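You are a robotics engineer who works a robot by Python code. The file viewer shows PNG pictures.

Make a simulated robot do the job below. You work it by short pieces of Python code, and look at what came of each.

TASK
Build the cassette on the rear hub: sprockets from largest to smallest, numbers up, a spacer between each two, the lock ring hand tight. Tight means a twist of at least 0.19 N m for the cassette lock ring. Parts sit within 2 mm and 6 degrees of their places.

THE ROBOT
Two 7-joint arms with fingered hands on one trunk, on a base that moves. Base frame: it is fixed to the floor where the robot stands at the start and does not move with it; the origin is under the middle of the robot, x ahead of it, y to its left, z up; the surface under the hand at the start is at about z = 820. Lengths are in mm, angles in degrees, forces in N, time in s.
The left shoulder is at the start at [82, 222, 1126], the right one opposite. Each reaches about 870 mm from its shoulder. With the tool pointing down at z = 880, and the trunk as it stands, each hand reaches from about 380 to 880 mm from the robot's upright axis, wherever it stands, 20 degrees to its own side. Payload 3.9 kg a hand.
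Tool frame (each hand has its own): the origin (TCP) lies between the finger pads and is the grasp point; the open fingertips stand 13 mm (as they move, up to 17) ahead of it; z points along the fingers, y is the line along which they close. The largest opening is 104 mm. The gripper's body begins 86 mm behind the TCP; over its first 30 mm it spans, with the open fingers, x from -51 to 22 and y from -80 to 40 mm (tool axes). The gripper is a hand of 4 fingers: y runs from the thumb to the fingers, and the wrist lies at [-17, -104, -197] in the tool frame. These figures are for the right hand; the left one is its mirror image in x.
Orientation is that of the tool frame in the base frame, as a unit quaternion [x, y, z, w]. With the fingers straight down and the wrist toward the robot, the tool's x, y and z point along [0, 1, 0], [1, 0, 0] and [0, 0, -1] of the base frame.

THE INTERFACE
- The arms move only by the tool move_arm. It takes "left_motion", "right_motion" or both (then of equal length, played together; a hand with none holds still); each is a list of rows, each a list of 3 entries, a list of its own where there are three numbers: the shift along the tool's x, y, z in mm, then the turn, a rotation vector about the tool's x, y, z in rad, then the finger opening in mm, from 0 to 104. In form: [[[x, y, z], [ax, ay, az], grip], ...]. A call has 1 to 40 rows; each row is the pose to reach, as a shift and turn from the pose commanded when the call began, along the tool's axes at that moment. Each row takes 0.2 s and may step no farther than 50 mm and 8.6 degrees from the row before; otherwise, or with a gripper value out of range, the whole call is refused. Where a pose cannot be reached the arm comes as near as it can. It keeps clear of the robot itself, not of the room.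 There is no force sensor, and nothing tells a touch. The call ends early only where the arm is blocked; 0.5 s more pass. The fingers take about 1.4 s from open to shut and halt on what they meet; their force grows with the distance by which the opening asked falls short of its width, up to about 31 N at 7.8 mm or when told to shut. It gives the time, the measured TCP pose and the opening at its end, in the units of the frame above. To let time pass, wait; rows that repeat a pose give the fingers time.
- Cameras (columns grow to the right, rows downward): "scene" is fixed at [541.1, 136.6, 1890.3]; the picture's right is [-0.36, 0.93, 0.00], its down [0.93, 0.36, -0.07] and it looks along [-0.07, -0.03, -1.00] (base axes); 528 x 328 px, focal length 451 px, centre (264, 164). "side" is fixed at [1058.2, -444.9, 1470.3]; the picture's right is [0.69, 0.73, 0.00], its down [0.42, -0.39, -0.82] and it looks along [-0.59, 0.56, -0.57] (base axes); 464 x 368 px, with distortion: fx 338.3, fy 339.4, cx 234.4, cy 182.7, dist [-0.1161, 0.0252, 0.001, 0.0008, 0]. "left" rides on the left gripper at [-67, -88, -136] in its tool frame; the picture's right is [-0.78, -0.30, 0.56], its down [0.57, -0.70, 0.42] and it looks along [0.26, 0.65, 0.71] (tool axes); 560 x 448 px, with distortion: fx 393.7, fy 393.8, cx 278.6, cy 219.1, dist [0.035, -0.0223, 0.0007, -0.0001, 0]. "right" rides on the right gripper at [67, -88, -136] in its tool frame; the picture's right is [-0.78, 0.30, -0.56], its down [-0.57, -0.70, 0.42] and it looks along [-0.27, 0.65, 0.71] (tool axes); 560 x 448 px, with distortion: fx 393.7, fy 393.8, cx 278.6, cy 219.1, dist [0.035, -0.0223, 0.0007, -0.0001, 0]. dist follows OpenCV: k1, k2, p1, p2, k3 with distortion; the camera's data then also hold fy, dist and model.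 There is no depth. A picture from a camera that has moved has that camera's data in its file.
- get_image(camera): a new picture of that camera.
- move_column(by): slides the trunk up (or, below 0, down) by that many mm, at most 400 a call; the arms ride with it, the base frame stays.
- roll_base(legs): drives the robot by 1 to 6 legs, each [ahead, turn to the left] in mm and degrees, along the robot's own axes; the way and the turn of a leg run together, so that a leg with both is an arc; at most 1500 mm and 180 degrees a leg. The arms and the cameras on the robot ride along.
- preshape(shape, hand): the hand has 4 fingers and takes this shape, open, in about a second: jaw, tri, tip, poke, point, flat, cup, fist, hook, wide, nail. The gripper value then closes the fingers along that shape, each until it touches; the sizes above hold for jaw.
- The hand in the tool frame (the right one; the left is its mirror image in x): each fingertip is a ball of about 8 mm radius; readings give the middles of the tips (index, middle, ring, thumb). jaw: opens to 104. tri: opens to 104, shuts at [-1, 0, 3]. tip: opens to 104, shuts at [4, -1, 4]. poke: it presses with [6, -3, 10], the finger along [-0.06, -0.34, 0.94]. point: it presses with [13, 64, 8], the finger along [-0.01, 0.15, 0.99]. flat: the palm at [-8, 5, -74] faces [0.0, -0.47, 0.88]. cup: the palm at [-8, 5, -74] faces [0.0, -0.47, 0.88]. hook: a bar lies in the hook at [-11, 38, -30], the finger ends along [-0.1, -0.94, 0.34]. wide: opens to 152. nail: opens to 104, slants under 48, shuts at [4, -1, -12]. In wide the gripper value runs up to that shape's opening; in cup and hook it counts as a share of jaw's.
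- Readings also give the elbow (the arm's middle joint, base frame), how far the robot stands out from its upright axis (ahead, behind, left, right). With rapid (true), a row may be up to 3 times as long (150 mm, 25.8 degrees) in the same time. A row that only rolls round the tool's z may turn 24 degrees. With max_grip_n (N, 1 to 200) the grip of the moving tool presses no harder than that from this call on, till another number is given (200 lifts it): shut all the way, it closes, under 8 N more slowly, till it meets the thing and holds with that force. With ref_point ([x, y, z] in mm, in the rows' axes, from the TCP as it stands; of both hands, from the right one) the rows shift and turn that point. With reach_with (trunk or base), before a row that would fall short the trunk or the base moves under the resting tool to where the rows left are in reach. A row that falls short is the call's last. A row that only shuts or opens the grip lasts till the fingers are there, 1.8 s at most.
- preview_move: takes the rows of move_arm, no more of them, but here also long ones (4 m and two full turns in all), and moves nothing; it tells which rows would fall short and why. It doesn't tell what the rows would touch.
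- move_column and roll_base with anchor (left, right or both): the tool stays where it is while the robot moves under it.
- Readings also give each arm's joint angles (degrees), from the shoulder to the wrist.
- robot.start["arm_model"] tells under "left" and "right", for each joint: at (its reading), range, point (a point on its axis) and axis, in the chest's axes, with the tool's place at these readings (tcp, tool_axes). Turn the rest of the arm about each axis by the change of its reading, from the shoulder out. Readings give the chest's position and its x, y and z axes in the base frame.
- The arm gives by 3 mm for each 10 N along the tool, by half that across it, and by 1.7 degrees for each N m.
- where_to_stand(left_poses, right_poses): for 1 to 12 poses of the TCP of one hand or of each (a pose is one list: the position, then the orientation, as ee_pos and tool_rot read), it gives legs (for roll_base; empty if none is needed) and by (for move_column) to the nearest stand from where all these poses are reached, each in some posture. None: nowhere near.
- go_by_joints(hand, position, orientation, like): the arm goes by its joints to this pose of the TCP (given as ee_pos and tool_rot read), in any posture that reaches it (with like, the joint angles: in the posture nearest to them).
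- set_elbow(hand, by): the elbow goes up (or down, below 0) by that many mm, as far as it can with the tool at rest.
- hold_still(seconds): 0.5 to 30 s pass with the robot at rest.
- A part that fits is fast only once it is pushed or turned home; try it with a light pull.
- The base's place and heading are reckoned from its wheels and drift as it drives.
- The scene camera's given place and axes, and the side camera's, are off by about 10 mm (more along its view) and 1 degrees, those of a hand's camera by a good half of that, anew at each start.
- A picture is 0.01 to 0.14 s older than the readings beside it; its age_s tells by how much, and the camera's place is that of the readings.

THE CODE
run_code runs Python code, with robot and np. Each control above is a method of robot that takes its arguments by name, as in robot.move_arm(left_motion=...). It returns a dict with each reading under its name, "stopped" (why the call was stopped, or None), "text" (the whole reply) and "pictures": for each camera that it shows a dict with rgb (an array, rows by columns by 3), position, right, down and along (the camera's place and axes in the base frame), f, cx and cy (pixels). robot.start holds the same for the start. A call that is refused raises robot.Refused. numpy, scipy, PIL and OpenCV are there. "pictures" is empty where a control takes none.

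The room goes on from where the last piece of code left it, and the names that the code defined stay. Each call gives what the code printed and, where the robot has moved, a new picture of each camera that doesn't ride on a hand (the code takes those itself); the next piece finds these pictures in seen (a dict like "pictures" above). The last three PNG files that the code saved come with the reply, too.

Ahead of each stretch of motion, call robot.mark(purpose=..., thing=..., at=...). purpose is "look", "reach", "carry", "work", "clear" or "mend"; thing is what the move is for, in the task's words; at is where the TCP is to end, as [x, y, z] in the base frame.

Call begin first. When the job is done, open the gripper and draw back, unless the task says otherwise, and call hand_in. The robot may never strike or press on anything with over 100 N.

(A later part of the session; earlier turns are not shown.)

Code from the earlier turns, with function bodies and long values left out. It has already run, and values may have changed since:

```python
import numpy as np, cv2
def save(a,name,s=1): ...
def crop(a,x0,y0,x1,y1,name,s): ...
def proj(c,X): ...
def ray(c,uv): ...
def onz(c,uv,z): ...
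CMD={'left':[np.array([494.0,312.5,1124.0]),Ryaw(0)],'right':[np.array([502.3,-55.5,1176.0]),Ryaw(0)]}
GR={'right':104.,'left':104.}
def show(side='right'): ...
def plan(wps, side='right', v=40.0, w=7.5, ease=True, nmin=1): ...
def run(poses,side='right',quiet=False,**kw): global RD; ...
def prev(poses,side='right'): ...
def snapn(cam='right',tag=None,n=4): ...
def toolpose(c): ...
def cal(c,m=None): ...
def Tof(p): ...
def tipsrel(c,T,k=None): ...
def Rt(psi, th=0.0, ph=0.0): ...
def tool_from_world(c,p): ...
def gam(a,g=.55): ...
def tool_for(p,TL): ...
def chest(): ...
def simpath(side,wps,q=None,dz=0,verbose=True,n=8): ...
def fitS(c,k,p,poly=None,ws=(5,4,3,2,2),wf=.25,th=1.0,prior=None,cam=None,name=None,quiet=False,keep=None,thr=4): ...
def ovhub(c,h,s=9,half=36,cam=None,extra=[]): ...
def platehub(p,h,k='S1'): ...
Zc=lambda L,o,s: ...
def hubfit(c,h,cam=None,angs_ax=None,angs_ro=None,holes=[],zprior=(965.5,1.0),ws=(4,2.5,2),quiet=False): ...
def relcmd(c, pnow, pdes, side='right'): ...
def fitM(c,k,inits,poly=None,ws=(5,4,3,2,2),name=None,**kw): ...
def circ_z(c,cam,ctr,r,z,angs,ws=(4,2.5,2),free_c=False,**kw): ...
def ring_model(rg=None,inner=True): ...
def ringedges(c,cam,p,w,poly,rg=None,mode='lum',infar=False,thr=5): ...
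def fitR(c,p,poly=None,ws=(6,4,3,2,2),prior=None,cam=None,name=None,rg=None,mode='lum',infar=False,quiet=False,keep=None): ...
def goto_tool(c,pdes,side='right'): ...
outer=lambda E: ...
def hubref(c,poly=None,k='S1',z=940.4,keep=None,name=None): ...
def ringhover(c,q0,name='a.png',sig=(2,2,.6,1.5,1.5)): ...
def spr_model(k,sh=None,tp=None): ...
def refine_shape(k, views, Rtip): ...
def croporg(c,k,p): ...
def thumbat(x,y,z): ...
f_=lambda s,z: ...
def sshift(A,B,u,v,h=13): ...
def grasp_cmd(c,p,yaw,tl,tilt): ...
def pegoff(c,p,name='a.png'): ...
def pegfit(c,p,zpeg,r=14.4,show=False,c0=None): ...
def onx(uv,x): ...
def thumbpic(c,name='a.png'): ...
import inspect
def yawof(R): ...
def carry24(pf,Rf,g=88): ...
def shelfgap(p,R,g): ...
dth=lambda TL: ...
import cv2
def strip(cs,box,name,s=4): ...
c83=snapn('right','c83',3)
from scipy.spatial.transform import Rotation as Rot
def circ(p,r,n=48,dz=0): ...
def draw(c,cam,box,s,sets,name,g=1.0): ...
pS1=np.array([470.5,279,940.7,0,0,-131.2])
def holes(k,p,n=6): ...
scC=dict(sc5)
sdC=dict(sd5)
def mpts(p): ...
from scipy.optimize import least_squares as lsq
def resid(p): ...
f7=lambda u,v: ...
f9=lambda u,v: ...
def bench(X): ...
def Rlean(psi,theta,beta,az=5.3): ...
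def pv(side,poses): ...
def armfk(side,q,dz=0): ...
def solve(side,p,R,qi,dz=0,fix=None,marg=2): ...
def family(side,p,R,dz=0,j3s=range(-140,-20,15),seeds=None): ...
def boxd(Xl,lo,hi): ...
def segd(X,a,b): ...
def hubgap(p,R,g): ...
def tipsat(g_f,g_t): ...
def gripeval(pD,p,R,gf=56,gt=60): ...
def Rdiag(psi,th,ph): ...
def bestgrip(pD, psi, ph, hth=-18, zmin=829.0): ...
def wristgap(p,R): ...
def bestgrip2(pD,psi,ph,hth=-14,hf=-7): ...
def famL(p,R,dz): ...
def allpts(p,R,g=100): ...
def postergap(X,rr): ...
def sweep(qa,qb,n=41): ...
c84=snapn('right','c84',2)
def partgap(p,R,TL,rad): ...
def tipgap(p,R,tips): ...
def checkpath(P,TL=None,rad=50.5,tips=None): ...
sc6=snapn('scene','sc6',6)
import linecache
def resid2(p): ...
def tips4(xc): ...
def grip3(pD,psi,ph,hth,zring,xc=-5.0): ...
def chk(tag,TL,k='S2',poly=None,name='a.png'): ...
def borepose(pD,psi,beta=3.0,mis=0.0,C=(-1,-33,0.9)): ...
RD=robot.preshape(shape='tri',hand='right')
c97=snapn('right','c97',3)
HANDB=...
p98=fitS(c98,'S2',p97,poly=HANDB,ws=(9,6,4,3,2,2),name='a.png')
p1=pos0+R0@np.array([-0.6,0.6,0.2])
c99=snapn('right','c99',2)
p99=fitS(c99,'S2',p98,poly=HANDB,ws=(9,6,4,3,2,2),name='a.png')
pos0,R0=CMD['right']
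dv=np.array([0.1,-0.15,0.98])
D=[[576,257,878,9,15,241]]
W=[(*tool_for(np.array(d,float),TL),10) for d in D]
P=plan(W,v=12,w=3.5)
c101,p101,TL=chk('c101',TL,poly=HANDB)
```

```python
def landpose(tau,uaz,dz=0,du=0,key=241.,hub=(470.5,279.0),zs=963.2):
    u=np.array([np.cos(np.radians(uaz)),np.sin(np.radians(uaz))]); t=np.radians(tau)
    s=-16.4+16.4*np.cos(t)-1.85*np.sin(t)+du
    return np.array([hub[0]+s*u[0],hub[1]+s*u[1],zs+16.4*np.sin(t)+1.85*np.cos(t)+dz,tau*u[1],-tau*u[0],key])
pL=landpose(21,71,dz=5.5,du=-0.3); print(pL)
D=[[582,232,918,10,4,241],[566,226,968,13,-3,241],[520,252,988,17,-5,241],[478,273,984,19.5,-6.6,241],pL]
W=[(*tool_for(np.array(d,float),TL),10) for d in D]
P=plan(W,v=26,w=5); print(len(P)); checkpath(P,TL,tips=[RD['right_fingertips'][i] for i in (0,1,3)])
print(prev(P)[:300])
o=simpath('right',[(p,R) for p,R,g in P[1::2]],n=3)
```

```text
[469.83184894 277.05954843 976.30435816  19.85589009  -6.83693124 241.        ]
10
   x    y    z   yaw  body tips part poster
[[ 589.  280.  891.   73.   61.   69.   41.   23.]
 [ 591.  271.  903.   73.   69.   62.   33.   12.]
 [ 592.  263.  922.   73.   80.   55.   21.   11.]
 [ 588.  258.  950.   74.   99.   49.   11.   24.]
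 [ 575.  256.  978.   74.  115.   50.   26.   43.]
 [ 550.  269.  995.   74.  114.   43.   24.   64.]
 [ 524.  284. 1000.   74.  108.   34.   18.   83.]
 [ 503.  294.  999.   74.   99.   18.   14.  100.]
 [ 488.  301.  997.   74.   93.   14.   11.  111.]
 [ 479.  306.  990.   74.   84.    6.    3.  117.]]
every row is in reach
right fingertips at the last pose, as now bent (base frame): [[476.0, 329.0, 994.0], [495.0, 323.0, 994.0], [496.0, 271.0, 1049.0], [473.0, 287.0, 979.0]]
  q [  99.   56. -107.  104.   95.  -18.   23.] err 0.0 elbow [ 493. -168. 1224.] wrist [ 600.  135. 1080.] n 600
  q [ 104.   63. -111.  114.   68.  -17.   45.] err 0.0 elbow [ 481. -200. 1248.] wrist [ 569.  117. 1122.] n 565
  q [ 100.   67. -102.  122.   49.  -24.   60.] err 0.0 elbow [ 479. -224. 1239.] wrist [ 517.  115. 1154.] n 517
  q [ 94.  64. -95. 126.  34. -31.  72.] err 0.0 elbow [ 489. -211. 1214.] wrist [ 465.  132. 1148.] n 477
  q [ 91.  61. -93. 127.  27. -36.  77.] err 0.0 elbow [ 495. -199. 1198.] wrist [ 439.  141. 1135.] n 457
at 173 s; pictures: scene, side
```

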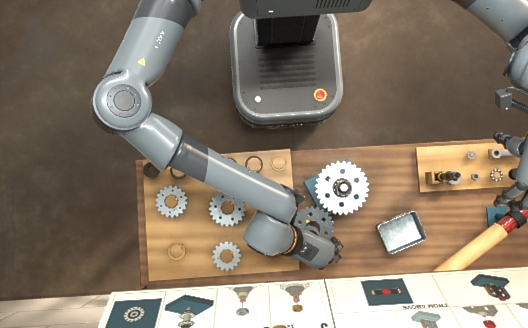

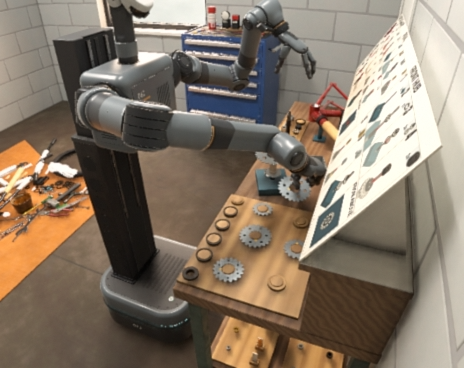

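```python
D=[[575,222,908,3,5,241],[557,200,962,2,0,241],[517,226,990,7,-2,241],[480,268,988,17,-6,241],pL]
W=[(*tool_for(np.array(d,float),TL),10) for d in D]
P=plan(W,v=24,w=5); print(len(P)); checkpath(P,TL,tips=[RD['right_fingertips'][i] for i in (0,1,3)])
print(prev(P)[:40])
o=simpath('right',[(p,R) for p,R,g in P[1::2]],n=3)
```

```text
13
   x    y    z   yaw  body tips part poster
[[ 586.  280.  886.   73.   57.   70.   41.   29.]
 [ 586.  271.  892.   73.   59.   66.   41.   24.]
 [ 586.  261.  901.   74.   63.   59.   36.   20.]
 [ 585.  251.  913.   74.   72.   52.   27.   20.]
 [ 580.  240.  934.   74.   88.   41.   14.   31.]
 [ 570.  232.  959.   74.  104.   36.   19.   46.]
 [ 555.  236.  979.   74.  111.   36.   34.   59.]
 [ 534.  250.  993.   74.  117.   44.   27.   75.]
 [ 518.  265.  997.   74.  115.   35.   25.   88.]
 [ 504.  281.  999.   74.  108.   23.   23.   98.]
 [ 493.  293. 1000.   74.  101.   18.   19.  107.]
 [ 485.  300.  998.   74.   95.   15.   14.  113.]
 [ 479.  306.  990.   74.   84.    6.    3.  117.]]
every row is in reach
right fingertips a
  q [  98.   54. -105.  102.   99.  -22.   20.] err 0.0 elbow [ 495. -158. 1220.] wrist [ 600.  147. 1077.] n 605
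  q [ 105.   57. -110.  109.   89.  -23.   29.] err 0.0 elbow [ 486. -172. 1247.] wrist [ 581.  136. 1104.] n 584
  q [ 111.   64. -111.  117.   83.  -27.   35.] err 0.0 elbow [ 470. -201. 1274.] wrist [ 552.  120. 1151.] n 550
  q [ 114.   65. -109.  123.   72.  -28.   48.] err 0.0 elbow [ 464. -207. 1284.] wrist [ 510.  126. 1177.] n 515
  q [ 106.   64. -104.  126.   48.  -29.   67.] err 0.0 elbow [ 476. -203. 1258.] wrist [ 471.  136. 1165.] n 484
  q [ 98.  62. -99. 127.  32. -33.  77.] err 0.0 elbow [ 488. -199. 1228.] wrist [ 447.  140. 1148.] n 464
at 173 s; pictures: scene, side
```

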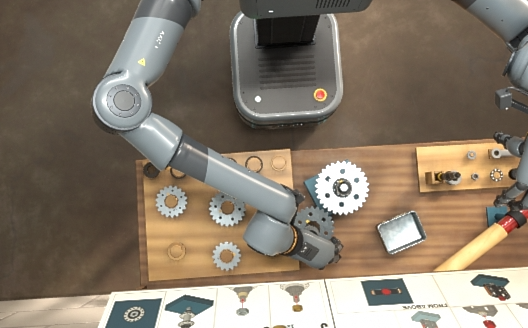

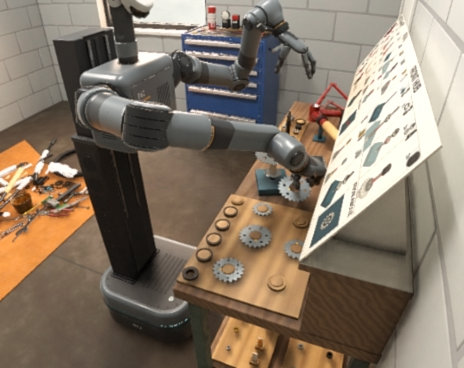

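```python
pL=landpose(21,71,dz=7,du=-0.3)
D=[[578,215,908,3,4,241],[561,192,962,2,0,241],[519,222,991,7,-2,241],[480,268,989,17,-6,241],pL]
W=[(*tool_for(np.array(d,float),TL),10) for d in D]
P=plan(W,v=25,w=5); print(len(P))
run(P)
c102,p102,TL=chk('c102',TL,poly=HANDB)
save(c102['rgb'],'b.png',2)
```

```text
13
t 175.8 stop None pos [480.5, 304.3, 992.1] d [ 1.9 -1.3  0.8] yaw 74.1 drot [-0.14  0.07 -0.17] grip 11.7
   tips [[8.1, 12.7, 3.7], [-10.4, 13.0, 3.5], [-29.3, -7.2, -53.8], [-0.5, -14.0, 2.9]] q [94.8, 61.0, -97.1, 127.0, 26.7, -34.1, 79.9] elbow [489.1, -194.6, 1212.3] chest [36.1, 8.4, 1124.9]
S2 [ 472.73  279.66  974.89   30.     -4.91 -115.17] 21 med 0.46 [0.19 0.18 0.25 0.41 0.27 0.24]
   tip r 44.2 ang -158.9 h -5.5 frac 0.91
   tip r 45.0 ang 177.4 h -3.4 frac 0.32
   tip r 39.7 ang 155.9 h 58.1 frac 0.90
   tip r 17.2 ang -169.4 h 0.3 frac 0.21
   in tool [ -0.45 -30.98   5.79] axis [-6.26 -8.72] tool [479.28 305.58 991.59]
at 176 s; pictures: scene, side, a.png, b.png
```

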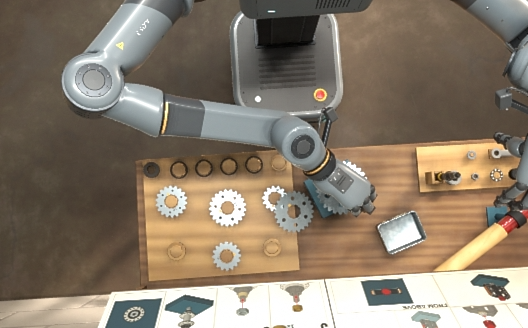

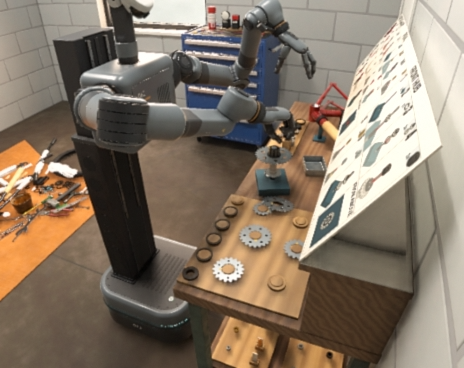

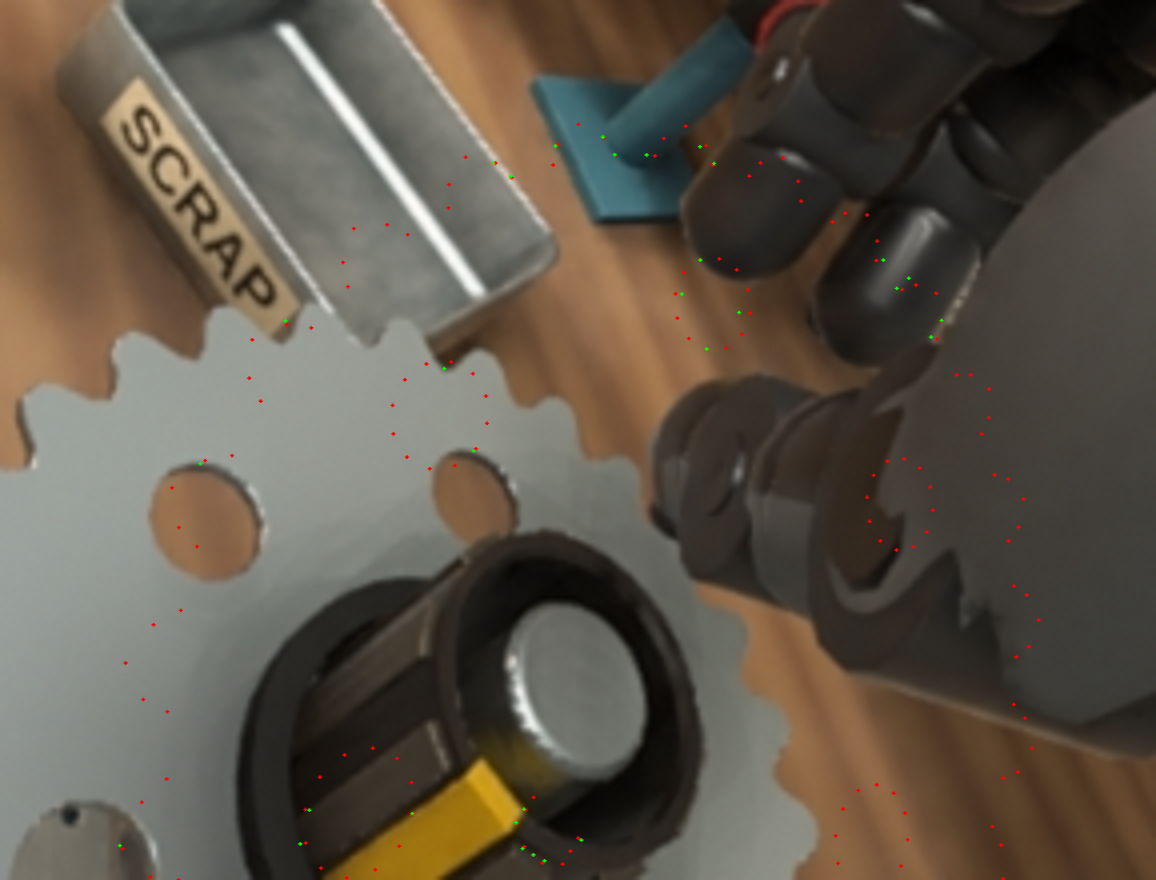

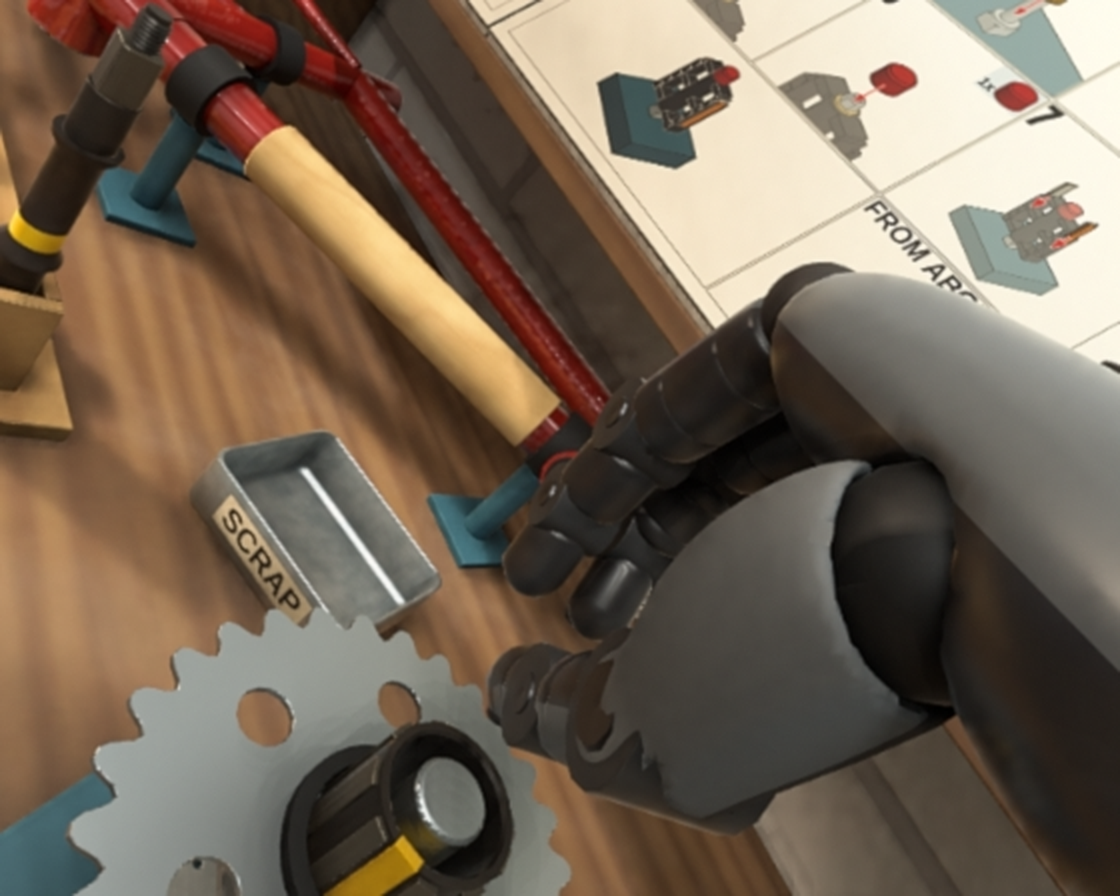

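```python
sc9=snapn('scene','sc9',6); sd9=snapn('side','sd9',6)
crop(sc9['rgb'],250,165,340,255,'a.png',11)
crop(sd9['rgb'],240,170,310,230,'b.png',14)
s102=fitS(c102,'S1',pS1,poly=HANDB,ws=(9,6,4,3,2),name='c.png')
for nm,(u,v) in dict(peg2=(272,247),S5=(227,255),S3=(227,207),S4=(171,202),R4=(253,164)).items():
    print(nm,sshift(sc6,sc9,u,v))
```

```text
S1 [ 469.53  279.29  938.41    0.85   -0.04 -130.48] 51 med 0.15 [0.16 0.21 0.37 0.19 0.12 0.05]
peg2 (array([ 0.38, -0.14]), 0.71)
S5 (array([ 0.17, -0.29]), 0.96)
S3 (array([ 0.33, -0.08]), 0.66)
S4 (array([ 0.09, -0.16]), 0.89)
R4 (array([ -7.77, -16.09]), 0.36)
at 176 s; pictures: a.png, b.png, c.png
```

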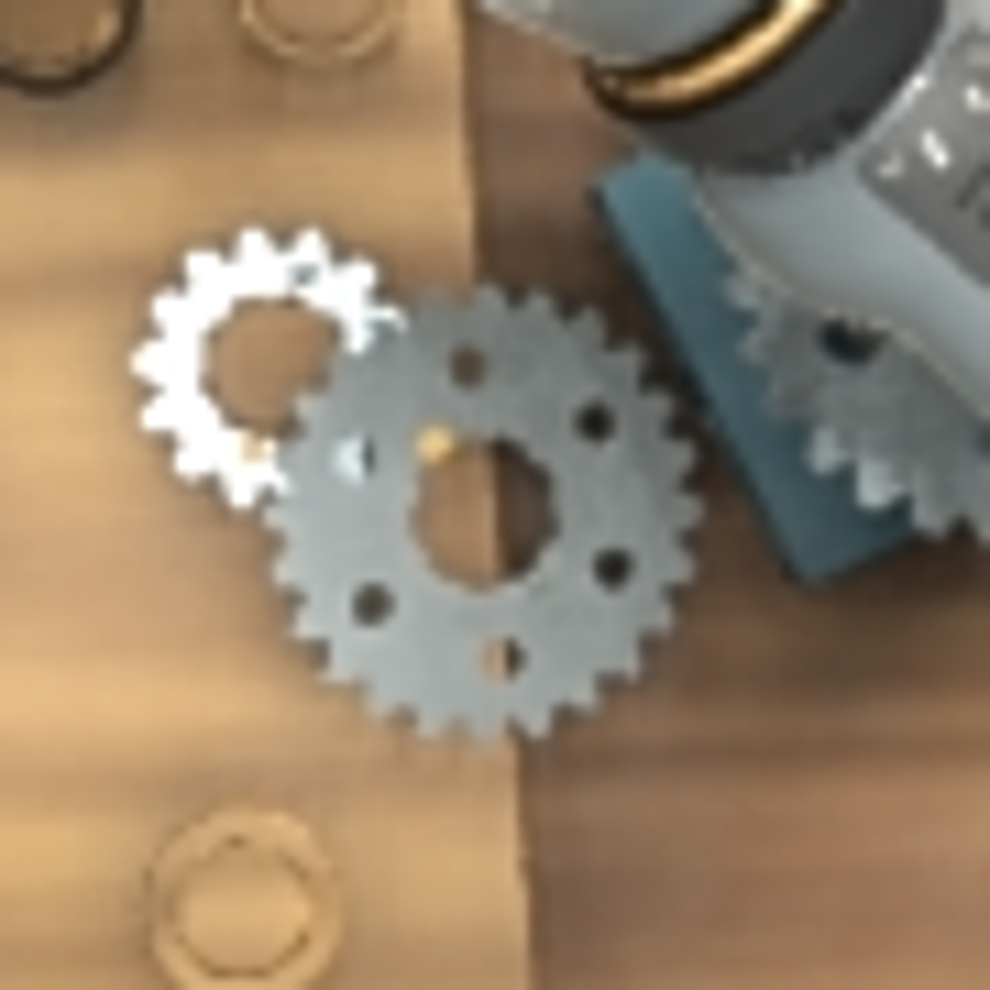

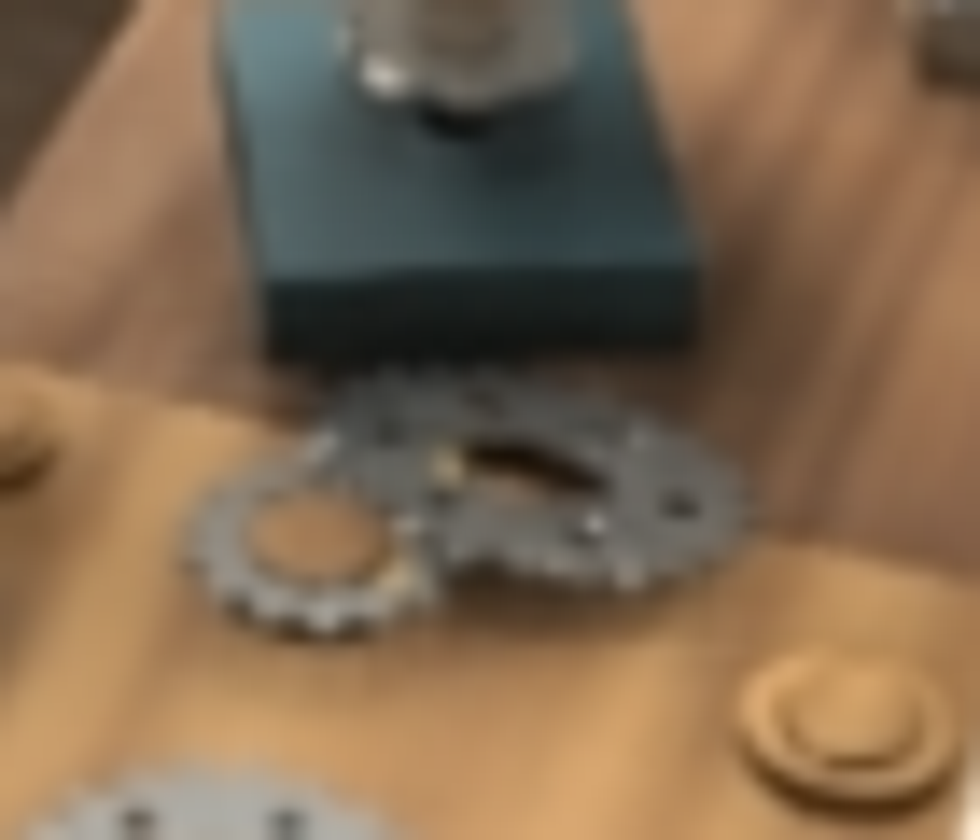

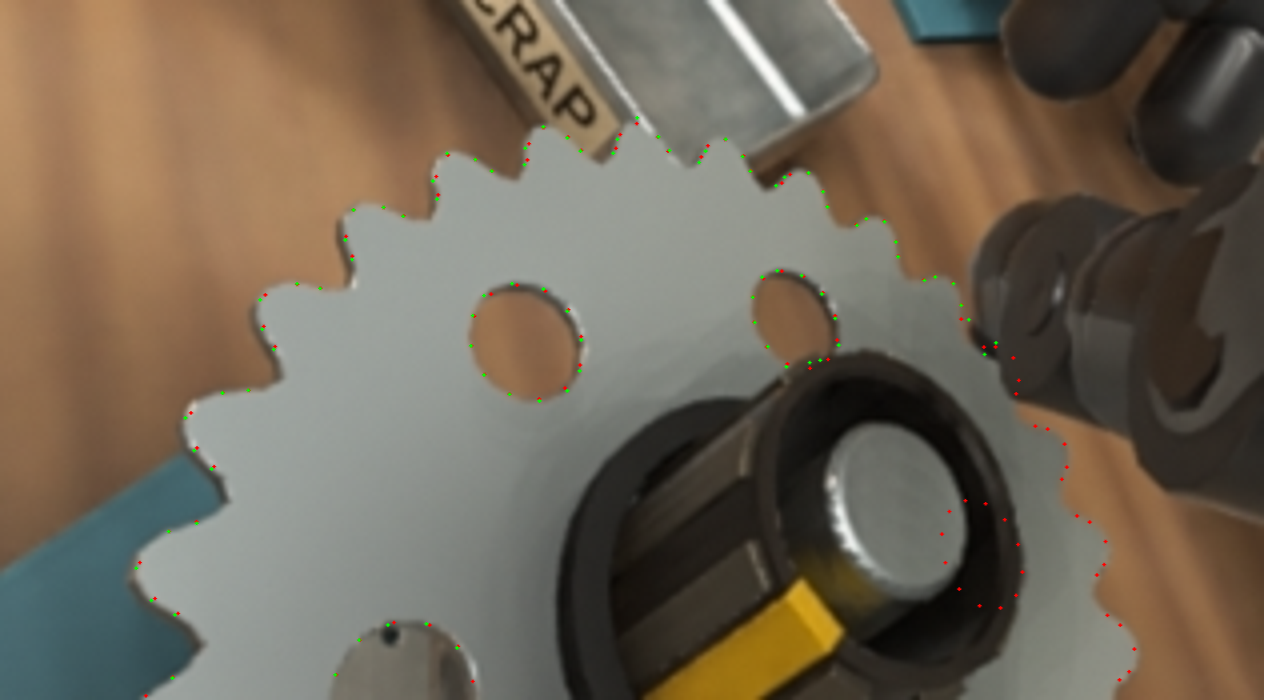

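```python
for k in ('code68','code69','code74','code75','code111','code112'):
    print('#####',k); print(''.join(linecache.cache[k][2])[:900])
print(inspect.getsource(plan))
print(np.array([[*(p+R@TL[0]),np.hypot(*((p+R@TL[0])[:2]-[470.5,279]))] for p,R,g in P]).round(0))
```

```text
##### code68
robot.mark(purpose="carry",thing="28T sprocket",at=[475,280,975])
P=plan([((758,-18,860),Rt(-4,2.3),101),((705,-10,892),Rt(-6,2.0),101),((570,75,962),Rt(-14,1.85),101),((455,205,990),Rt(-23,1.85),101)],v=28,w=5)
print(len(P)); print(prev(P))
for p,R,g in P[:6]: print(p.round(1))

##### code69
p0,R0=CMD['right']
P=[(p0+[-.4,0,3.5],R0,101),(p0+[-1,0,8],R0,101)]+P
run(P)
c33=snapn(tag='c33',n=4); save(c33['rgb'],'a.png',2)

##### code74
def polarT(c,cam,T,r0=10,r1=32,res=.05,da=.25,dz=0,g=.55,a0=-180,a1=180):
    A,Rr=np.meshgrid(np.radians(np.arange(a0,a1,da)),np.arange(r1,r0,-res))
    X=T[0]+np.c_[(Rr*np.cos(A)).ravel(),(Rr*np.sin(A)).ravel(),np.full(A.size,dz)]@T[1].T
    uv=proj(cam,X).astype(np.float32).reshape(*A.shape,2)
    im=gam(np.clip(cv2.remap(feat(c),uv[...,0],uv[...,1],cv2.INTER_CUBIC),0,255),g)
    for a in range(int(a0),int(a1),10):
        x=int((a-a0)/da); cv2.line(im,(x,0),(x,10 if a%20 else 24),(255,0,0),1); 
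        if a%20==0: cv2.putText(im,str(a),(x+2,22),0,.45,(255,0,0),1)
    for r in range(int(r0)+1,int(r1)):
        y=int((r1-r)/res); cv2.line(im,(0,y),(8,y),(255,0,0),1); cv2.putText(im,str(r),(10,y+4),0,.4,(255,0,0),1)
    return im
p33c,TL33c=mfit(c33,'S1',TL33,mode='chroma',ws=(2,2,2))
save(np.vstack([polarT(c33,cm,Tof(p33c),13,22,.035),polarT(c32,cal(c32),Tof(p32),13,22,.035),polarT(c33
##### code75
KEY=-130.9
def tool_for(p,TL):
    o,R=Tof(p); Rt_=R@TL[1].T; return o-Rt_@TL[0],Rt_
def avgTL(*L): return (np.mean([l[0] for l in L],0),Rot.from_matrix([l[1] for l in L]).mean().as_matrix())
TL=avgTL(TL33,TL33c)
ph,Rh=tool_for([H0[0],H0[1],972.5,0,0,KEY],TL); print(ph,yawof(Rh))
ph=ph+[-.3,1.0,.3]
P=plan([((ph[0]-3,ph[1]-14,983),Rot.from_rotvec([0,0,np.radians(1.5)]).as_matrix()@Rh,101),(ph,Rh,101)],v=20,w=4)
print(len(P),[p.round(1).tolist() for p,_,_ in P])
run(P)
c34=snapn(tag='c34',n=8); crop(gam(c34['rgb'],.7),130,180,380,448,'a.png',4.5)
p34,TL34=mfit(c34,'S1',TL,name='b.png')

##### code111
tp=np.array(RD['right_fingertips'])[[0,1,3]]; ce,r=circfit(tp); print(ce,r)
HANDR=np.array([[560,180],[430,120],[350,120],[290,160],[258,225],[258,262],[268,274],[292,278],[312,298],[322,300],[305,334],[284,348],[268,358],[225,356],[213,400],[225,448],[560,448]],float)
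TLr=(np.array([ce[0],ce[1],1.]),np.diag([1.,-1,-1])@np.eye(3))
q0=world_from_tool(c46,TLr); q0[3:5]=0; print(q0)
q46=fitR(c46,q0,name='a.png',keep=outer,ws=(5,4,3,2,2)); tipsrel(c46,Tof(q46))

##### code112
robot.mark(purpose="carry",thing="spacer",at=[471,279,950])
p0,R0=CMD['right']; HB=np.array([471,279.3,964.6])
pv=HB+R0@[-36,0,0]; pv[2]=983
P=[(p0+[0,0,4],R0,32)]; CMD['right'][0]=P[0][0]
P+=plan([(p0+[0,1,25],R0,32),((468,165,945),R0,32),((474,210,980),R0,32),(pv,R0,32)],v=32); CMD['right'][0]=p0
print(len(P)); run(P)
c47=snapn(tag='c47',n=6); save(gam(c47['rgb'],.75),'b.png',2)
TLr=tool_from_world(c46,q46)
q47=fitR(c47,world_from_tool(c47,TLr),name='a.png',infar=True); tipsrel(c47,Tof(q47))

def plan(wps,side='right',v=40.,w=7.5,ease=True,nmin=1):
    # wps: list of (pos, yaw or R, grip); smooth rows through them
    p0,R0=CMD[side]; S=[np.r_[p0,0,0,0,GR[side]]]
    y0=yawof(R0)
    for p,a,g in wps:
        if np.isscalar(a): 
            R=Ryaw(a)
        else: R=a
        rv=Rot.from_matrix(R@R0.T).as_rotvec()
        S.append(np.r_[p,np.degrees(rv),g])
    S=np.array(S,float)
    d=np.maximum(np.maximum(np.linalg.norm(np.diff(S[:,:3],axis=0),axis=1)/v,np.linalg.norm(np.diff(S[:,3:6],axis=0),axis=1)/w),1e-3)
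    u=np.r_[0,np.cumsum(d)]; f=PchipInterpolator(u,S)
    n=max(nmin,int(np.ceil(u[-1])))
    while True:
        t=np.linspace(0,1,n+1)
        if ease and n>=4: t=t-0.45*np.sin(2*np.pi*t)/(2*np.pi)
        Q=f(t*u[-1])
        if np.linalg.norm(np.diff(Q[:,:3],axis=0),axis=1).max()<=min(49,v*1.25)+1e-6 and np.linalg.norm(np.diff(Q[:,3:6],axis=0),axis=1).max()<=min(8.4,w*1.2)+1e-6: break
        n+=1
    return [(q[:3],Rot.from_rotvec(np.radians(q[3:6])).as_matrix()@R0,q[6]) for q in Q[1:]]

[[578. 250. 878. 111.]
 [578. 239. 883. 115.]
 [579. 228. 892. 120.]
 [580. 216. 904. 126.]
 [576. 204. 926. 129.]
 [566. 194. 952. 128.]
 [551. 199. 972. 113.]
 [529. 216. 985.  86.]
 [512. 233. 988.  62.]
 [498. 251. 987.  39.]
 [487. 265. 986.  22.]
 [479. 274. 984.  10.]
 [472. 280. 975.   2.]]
at 176 s; pictures: none, as the robot has not moved
```

```python
def nzline(cam,uv):
    d=np.asarray(ray(cam,np.array(uv,float))).ravel()[-3:]; o=np.array(cam['position'])
    return np.array([0.905*o[0]+0.424*o[1],o[2]]),np.array([0.905*d[0]+0.424*d[1],d[2]])
h2=lambda u,v:(u/2-.5,v/2-.5)
ims=[]
for c,box in ((c83,(360,0,560,200)),(c84,(120,0,320,200)),(c102,(200,0,400,200))):
    ims.append(cv2.resize(gam(c['rgb'],.7)[box[1]:box[3],box[0]:box[2]].astype(np.uint8),None,fx=2.6,fy=2.6,interpolation=cv2.INTER_CUBIC))
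def wnt(n,t,z): return np.array([0.905*n-0.424*t,0.424*n+0.905*t,z])
for i,(c,box) in enumerate(((c83,(360,0,560,200)),(c84,(120,0,320,200)),(c102,(200,0,400,200)))):
    for (n,z,col) in ((722,1005,(255,0,0)),(722,1025,(0,255,0))):
        uv=proj(cal(c),np.array([wnt(n,t,z) for t in range(-100,700,12)]))
        for u,v in uv[:,:2]:
            cv2.circle(ims[i],(int((u-box[0]+.5)*2.6),int((v-box[1]+.5)*2.6)),2,col,-1)
save(np.hstack(ims),'a.png')
```

```text
at 176 s; pictures: a.png
```

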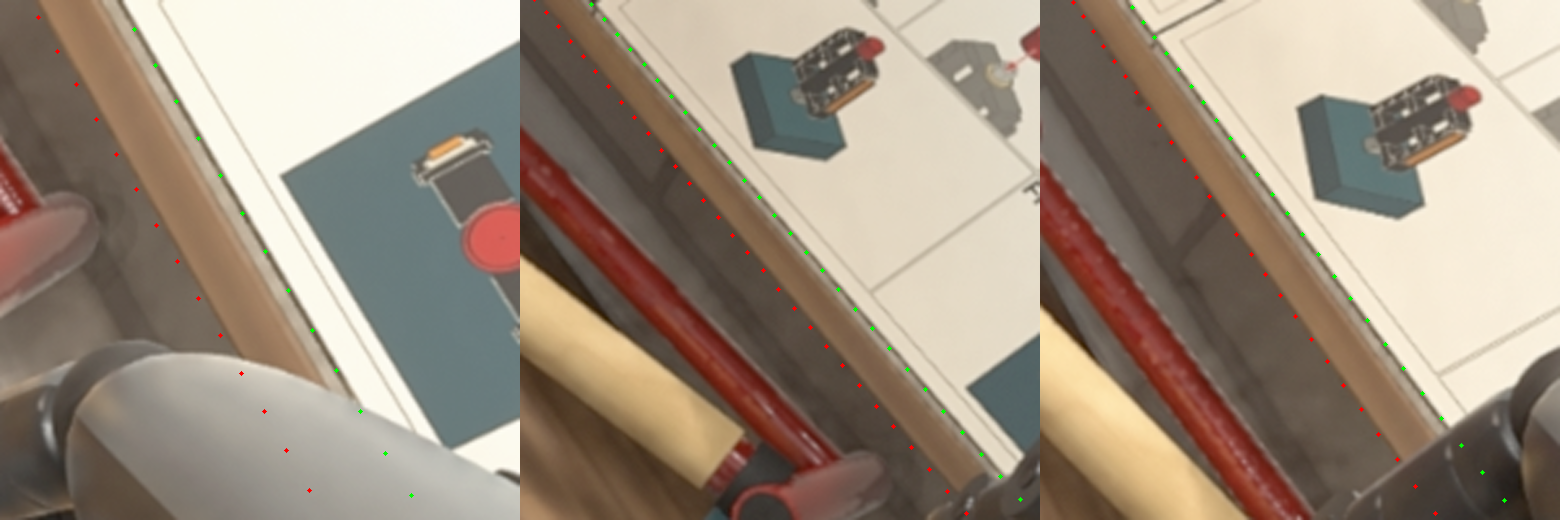

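```python
uvS=np.array([(352,459),(372,603),(502,657),(613,567),(595,423),(467,365),(484,513)])/11+[250,165]-.5
uvD=np.array([(585,533),(680,505),(480,397),(388,432),(530,478)])/14+[240,170]-.5
# scene offset from the board's peg and the 28T
def resid3(p):
    H,C,K=mpts(p)
    a=proj(scC,np.vstack([H,C]))[:,:2]-uvS
    b=proj(sdC,np.vstack([H[[1,2,5]],C]))[:,:2]-uvD[[0,1,3,4]]
    return np.r_[a.ravel(),b.ravel()*0.0,(circ(p,48.6,360,-1.85)[:,2].min()-821.6)*0.5,(p[2]-833)*0.3]
r=lsq(resid3,[566,215,833,-10,0,239.]); pF3=r.x; print(pF3.round(1),r.fun.round(1)); print(bench(pF3[:3]))
sets=[(holes('S2',pF3),'red'),(circ(pF3,50.4),'red'),(circ(pF3,17,24),'red')]
draw(sd9,sdC,(240,170,310,230),14,sets,'b.png',0.7)
print('S6',onz(scC,np.array([272/11+250-.5,365/11+165-.5]),839.7), 'peg2',onz(scC,np.array([240/11+250-.5,910/11+165-.5]),839.7))
```

```text
[557.6 209.4 834.  -13.1  -1.4 238.8] [-0.3 -0.3 -0.5  0.4  0.   0.6  0.5  0.1  0.5 -0.4 -0.1 -0.3  0.  -0.1  0.   0.   0.   0.   0.  -0.   0.  -0.  -0.3  0.3]
[[593.4 -47.  834. ]]
S6 [[544.85661011 156.09234498 839.7       ]] peg2 [[653.452273  191.0857897 839.7      ]]
at 176 s; pictures: b.png
```

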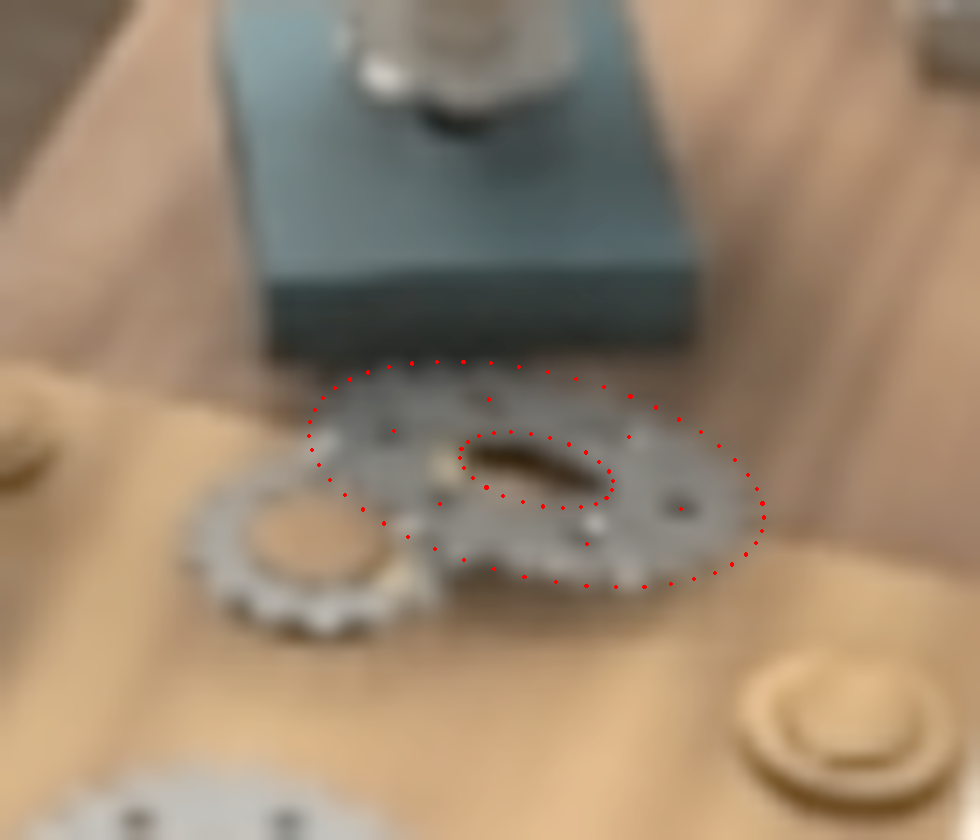

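```python
pF3[0]+=1.5
pg,Rg=borepose(pF3,132,0,0,(4,32,-4)); print(pg,yawof(Rg),hubgap(pg,Rg,60),Rg.round(2))
pre=pg-Rg[:,2]*30+[4,-4,0]
pos0,R0=CMD['right']
W=[(np.array([520,255,998.]),Rt(85,12),20),(np.array([575,185,955.]),Rt(112,0),40),(pre,Rg,60)]
P=plan(W,v=40,w=7.5); print(len(P)); checkpath(P+[(pg,Rg,50)],None,tips=[[10,38,4],[-11,38,4],[0,-38,3]])
print(prev(P+[(pg,Rg,50)])[:60])
```

```text
[583.76389854 188.26223671 835.38213592] 133.45677818307783 [ 29.  25.  76. 137.] [[-0.74 -0.68  0.02]
 [-0.66  0.71 -0.23]
 [ 0.14 -0.18 -0.97]]
12
   x    y    z   yaw  body tips part poster
[[488. 294. 994.  76.  94.   7.   0. 112.]
 [500. 280. 997.  79. 105.  22.   0. 103.]
 [513. 264. 998.  83. 117.  38.   0.  93.]
 [528. 245. 997.  88. 123.  39.   0.  86.]
 [545. 221. 990.  95. 122.  43.   0.  80.]
 [562. 198. 976. 103. 117.  37.   0.  77.]
 [573. 186. 959. 110. 111.  37.   0.  67.]
 [579. 185. 940. 117.  92.  39.   0.  45.]
 [583. 186. 918. 123.  71.  49.   0.  27.]
 [586. 187. 897. 127.  52.  63.   0.  14.]
 [587. 189. 880. 131.  39.  71.   0.   4.]
 [587. 191. 865. 133.  31.  71.   0.  -3.]
 [584. 188. 835. 133.  25.  79.   0.   1.]]
every row is in reach
right fingertips at the last pose, as
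at 176 s; pictures: scene, side
```

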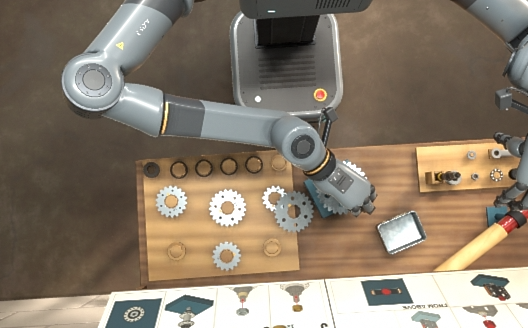

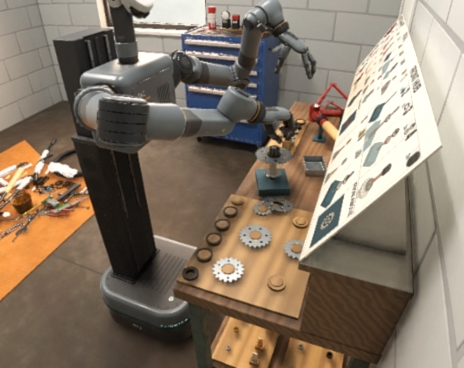

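```python
def allgaps(p,R,g):
    X,rr=allpts(p,R,g); return hubgap(p,R,g),round(postergap(X,rr))
for psi in (110,116,122,126):
  for beta,mis in ((0,0),(4,0),(4,-4),(0,-5)):
    pg,Rg=borepose(pF3,psi,beta,mis,(4,32,-4)); print(psi,beta,mis,pg.round(1),allgaps(pg,Rg,70),allgaps(pg-Rg[:,2]*30,Rg,104),allgaps(pg-Rg[:,2]*60,Rg,104))
```

```text
110 0 0 [574.  180.6 836.9] (array([ 29.,  19.,  71., 118.]), 52) (array([ 13.,  19.,  76., 126.]), 50) (array([  5.,  35.,  87., 140.]), 48)
110 4 0 [573.9 180.4 834.7] (array([ 31.,  26.,  78., 125.]), 54) (array([ 18.,  26.,  83., 133.]), 52) (array([ 10.,  41.,  94., 147.]), 50)
110 4 -4 [574.3 180.7 834.9] (array([ 29.,  22.,  75., 125.]), 67) (array([ 13.,  22.,  79., 132.]), 67) (array([  5.,  37.,  90., 145.]), 67)
110 0 -5 [574.3 180.8 837.2] (array([ 27.,  14.,  67., 117.]), 69) (array([  7.,  14.,  71., 124.]), 69) (array([ -1.,  31.,  82., 137.]), 70)
116 0 0 [577.  182.3 836.6] (array([ 29.,  20.,  73., 124.]), 38) (array([ 12.,  20.,  77., 132.]), 36) (array([  4.,  36.,  89., 145.]), 33)
116 4 0 [576.8 182.1 834.3] (array([ 31.,  27.,  80., 132.]), 38) (array([ 18.,  28.,  85., 140.]), 36) (array([  9.,  42.,  96., 152.]), 34)
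116 4 -4 [577.2 182.4 834.6] (array([ 29.,  25.,  77., 132.]), 51) (array([ 14.,  25.,  81., 139.]), 51) (array([  5.,  39.,  92., 151.]), 50)
116 0 -5 [577.2 182.6 836.9] (array([ 27.,  17.,  69., 124.]), 55) (array([  8.,  17.,  73., 131.]), 55) (array([ -1.,  33.,  84., 143.]), 55)
122 0 0 [579.7 184.3 836.2] (array([ 29.,  22.,  75., 130.]), 24) (array([ 13.,  22.,  79., 138.]), 21) (array([  3.,  37.,  90., 150.]), 19)
122 4 0 [579.6 184.1 834. ] (array([ 32.,  29.,  82., 138.]), 23) (array([ 18.,  30.,  86., 145.]), 20) (array([  9.,  44.,  97., 158.]), 18)
122 4 -4 [579.9 184.4 834.2] (array([ 30.,  28.,  79., 138.]), 35) (array([ 15.,  28.,  83., 145.]), 35) (array([  6.,  41.,  94., 157.]), 34)
122 0 -5 [580.  184.6 836.5] (array([ 27.,  20.,  71., 129.]), 40) (array([  9.,  19.,  75., 137.]), 41) (array([ -1.,  34.,  86., 149.]), 41)
126 0 0 [581.4 185.8 835.9] (array([ 29.,  23.,  75., 133.]), 14) (array([ 13.,  23.,  79., 141.]), 12) (array([  3.,  38.,  90., 153.]), 10)
126 4 0 [581.3 185.6 833.7] (array([ 32.,  31.,  83., 141.]), 12) (array([ 19.,  31.,  87., 149.]), 10) (array([  9.,  45.,  98., 161.]), 7)
126 4 -4 [581.6 185.9 833.9] (array([ 31.,  30.,  80., 141.]), 25) (array([ 16.,  30.,  84., 149.]), 24) (array([  6.,  43.,  95., 161.]), 24)
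126 0 -5 [581.7 186.1 836.2] (array([ 28.,  22.,  72., 133.]), 31) (array([ 10.,  22.,  76., 141.]), 31) (array([ -1.,  36.,  87., 153.]), 31)
at 176 s; pictures: none, as the robot has not moved
```

```python
pg,Rg=borepose(pF3,118,3,0,(4,32,-4)); pre=pg+[3,-10,32]
W=[(np.array([518,256,1000.]),Rt(84,12),30),(np.array([570,178,955.]),Rt(104,0),80),(pre,Rg,104)]
P=plan(W,v=42,w=7.5); print(len(P))
g_=np.array([[*hubgap(p,R,g),postergap(*allpts(p,R,g))] for p,R,g in P]); print(g_.min(0),g_[:,0])
if g_.min()>9:
    robot.mark(purpose="mend",thing="24T sprocket",at=[float(v) for v in pg.round(1)])
    run(P,max_grip_n=30)
    RD=robot.preshape(shape='nail',hand='right'); GR['right']=104; show()
    p1=pg-Rg[:,2]*16
    run([(pre*.7+p1*.3,Rg,74),(pre*.3+p1*.7,Rg,44),(p1,Rg,44)])
    c103=snapn('right','c103',4); save(c103['rgb'],'b.png',2)
    crop(gam(c103['rgb'],.7),200,200,360,400,'a.png',6)
```

```text
10
[ 18.          39.          95.         148.          34.41677868] [18. 23. 34. 41. 40. 33. 28. 26. 25. 27.]
t 178.6 stop None pos [580.8, 172.3, 867.1] d [-0.  -0.5  0.3] yaw 118.7 drot [ 0.12  0.1  -0.06] grip 96.0
   tips [[11.6, 58.9, 3.4], [-10.9, 58.9, 3.8], [-29.3, -7.2, -53.8], [0.0, -60.5, 1.5]] q [94.5, 54.7, -97.6, 92.2, 130.0, -54.8, -50.9] elbow [494.8, -166.1, 1205.0] chest [37.4, 7.1, 1122.5]
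t 179.6 stop None pos [581.0, 172.5, 866.7] d [ 0.2 -0.3 -0.1] yaw 118.6 drot [ 0.09  0.2  -0.18] grip 90.4
   tips [[12.5, 57.4, 3.4], [-10.9, -3.1, -43.3], [-29.3, -7.2, -53.8], [0.0, -60.5, 1.5]] q [94.5, 54.7, -97.6, 92.1, 130.0, -54.8, -50.9] elbow [494.8, -166.1, 1205.0] chest [37.7, 7.2, 1122.5]
t 180.8 stop None pos [577.2, 186.0, 851.1] d [-0.6  0.3  0.6] yaw 118.8 drot [ 0.09  0.21 -0.07] grip 52.8
   tips [[9.6, 30.8, -8.8], [-11.0, -2.4, -45.8], [-29.8, -8.2, -53.6], [1.5, -31.6, -9.6]] q [94.1, 51.3, -98.9, 89.8, 130.3, -53.1, -51.1] elbow [497.7, -152.6, 1198.7] chest [37.6, 8.4, 1122.0]
at 181 s; pictures: scene, side, b.png, a.png
```

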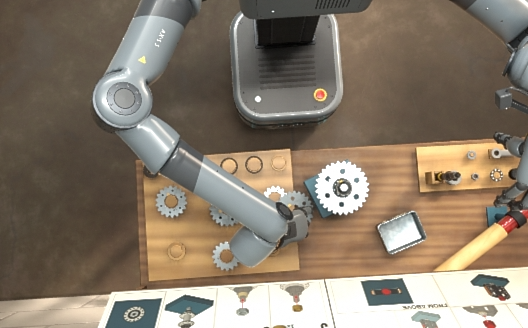

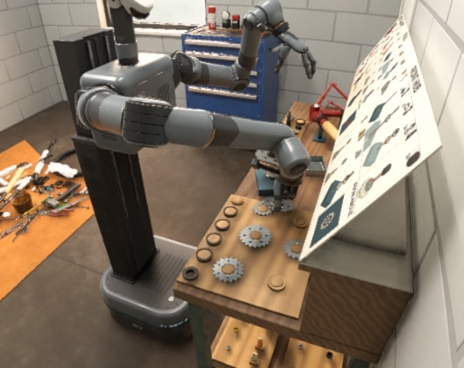

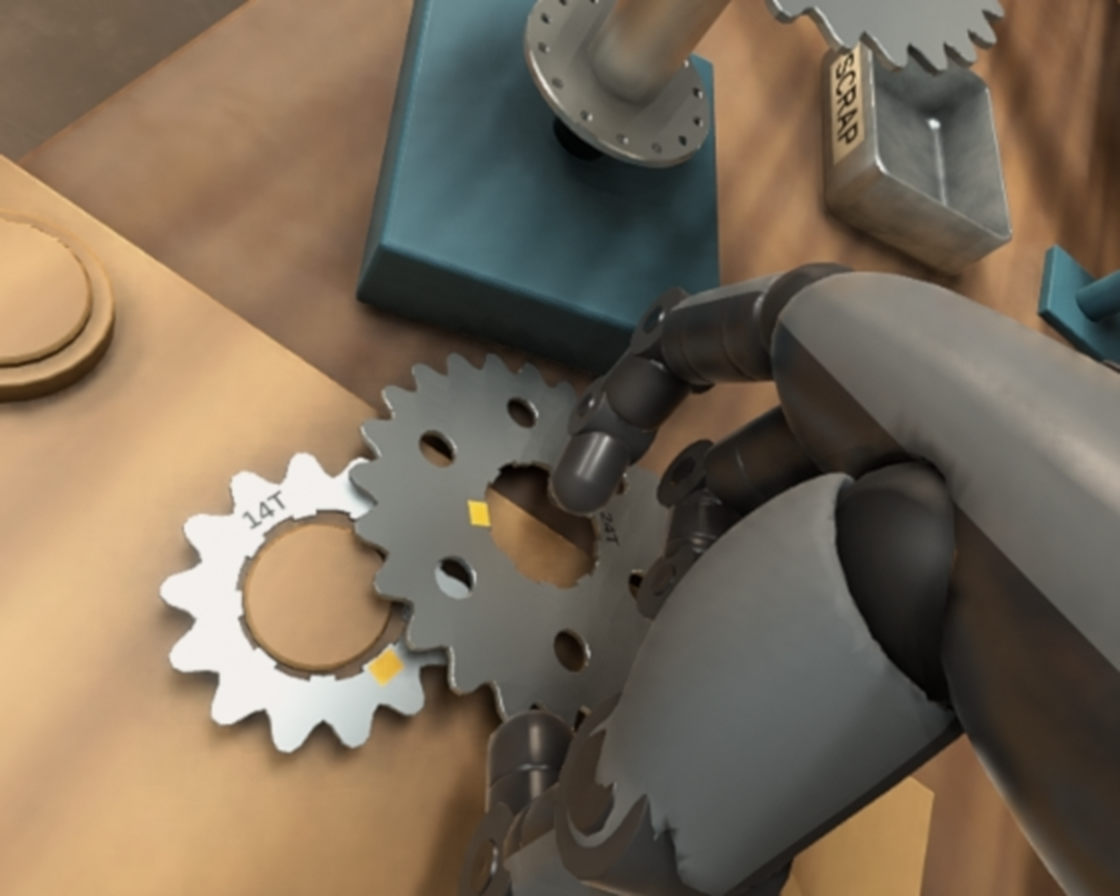

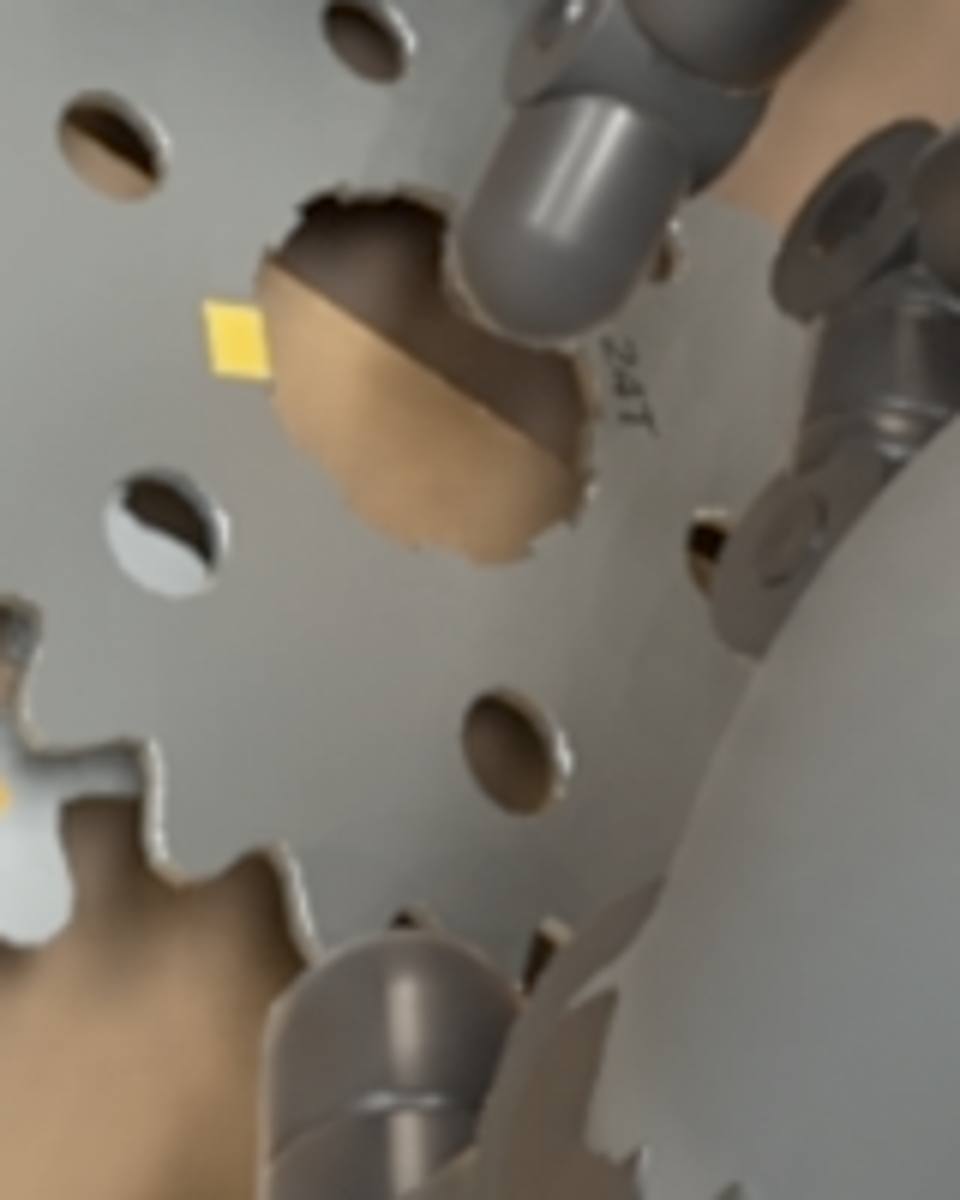

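```python
c103=snapn('right','c103',12); cl_=snapn('left',None,8)
def tipzoom(c,i,side='right',h=22,s=11):
    cam=cal(c) if side=='right' else c
    if side=='right': tp_,tR=toolpose(c)
    else: tp_=np.array(c['rd']['left_ee_pos']); tR=Rot.from_quat(c['rd']['left_tool_rot']).as_matrix()
    X=tp_+tR@np.array(c['rd'][side+'_fingertips'][i]); u,v=proj(cam,X[None])[0,:2]
    u0,v0=int(u)-h-6,int(v)-h-6; im=np.asarray(c['rgb'],float); im=np.pad(im,((0,60),(0,60),(0,0)))
    im=cv2.resize(im[v0:v0+2*h+12,u0:u0+2*h+12],None,fx=s*.7,fy=s*.7,interpolation=cv2.INTER_LANCZOS4)
    im=(255*(np.clip(im,0,255)/255.)**0.55).astype(np.uint8)
    return np.ascontiguousarray(im)
A=np.hstack([tipzoom(c103,0),tipzoom(c103,3),tipzoom(c102,3)]); B=np.hstack([tipzoom(c102,0),tipzoom(c102,1),tipzoom(c97,1)])
save(np.vstack([A,B]),'a.png')
HANDN=np.array([[560,180],[430,120],[350,130],[310,150],[278,200],[270,245],[285,262],[312,262],[312,310],[295,348],[245,348],[236,400],[225,448],[560,448]],float)
p103=fitS(c103,'S2',pF3,poly=HANDN,ws=(12,9,6,4,3,2,2),name='b.png'); tipsrel(c103,Tof(p103),'S2')
```

```text
S2 [558.81 207.1  836.6  -14.9   -2.97 239.09] 57 med 0.11 [0.03 0.1  0.2  0.11 0.13 0.06]
   tip r 2.2 ang -17.3 h 19.3 frac 0.35
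   tip r 41.6 ang 86.4 h 52.8 frac 0.26
   tip r 57.6 ang 100.4 h 59.8 frac 0.19
   tip r 63.0 ang 64.9 h 14.1 frac 0.82
   in tool [ 7.27 29.47 10.47] axis [0.58 5.43] tool [579.2  186.85 850.91]
at 181 s; pictures: a.png, b.png
```

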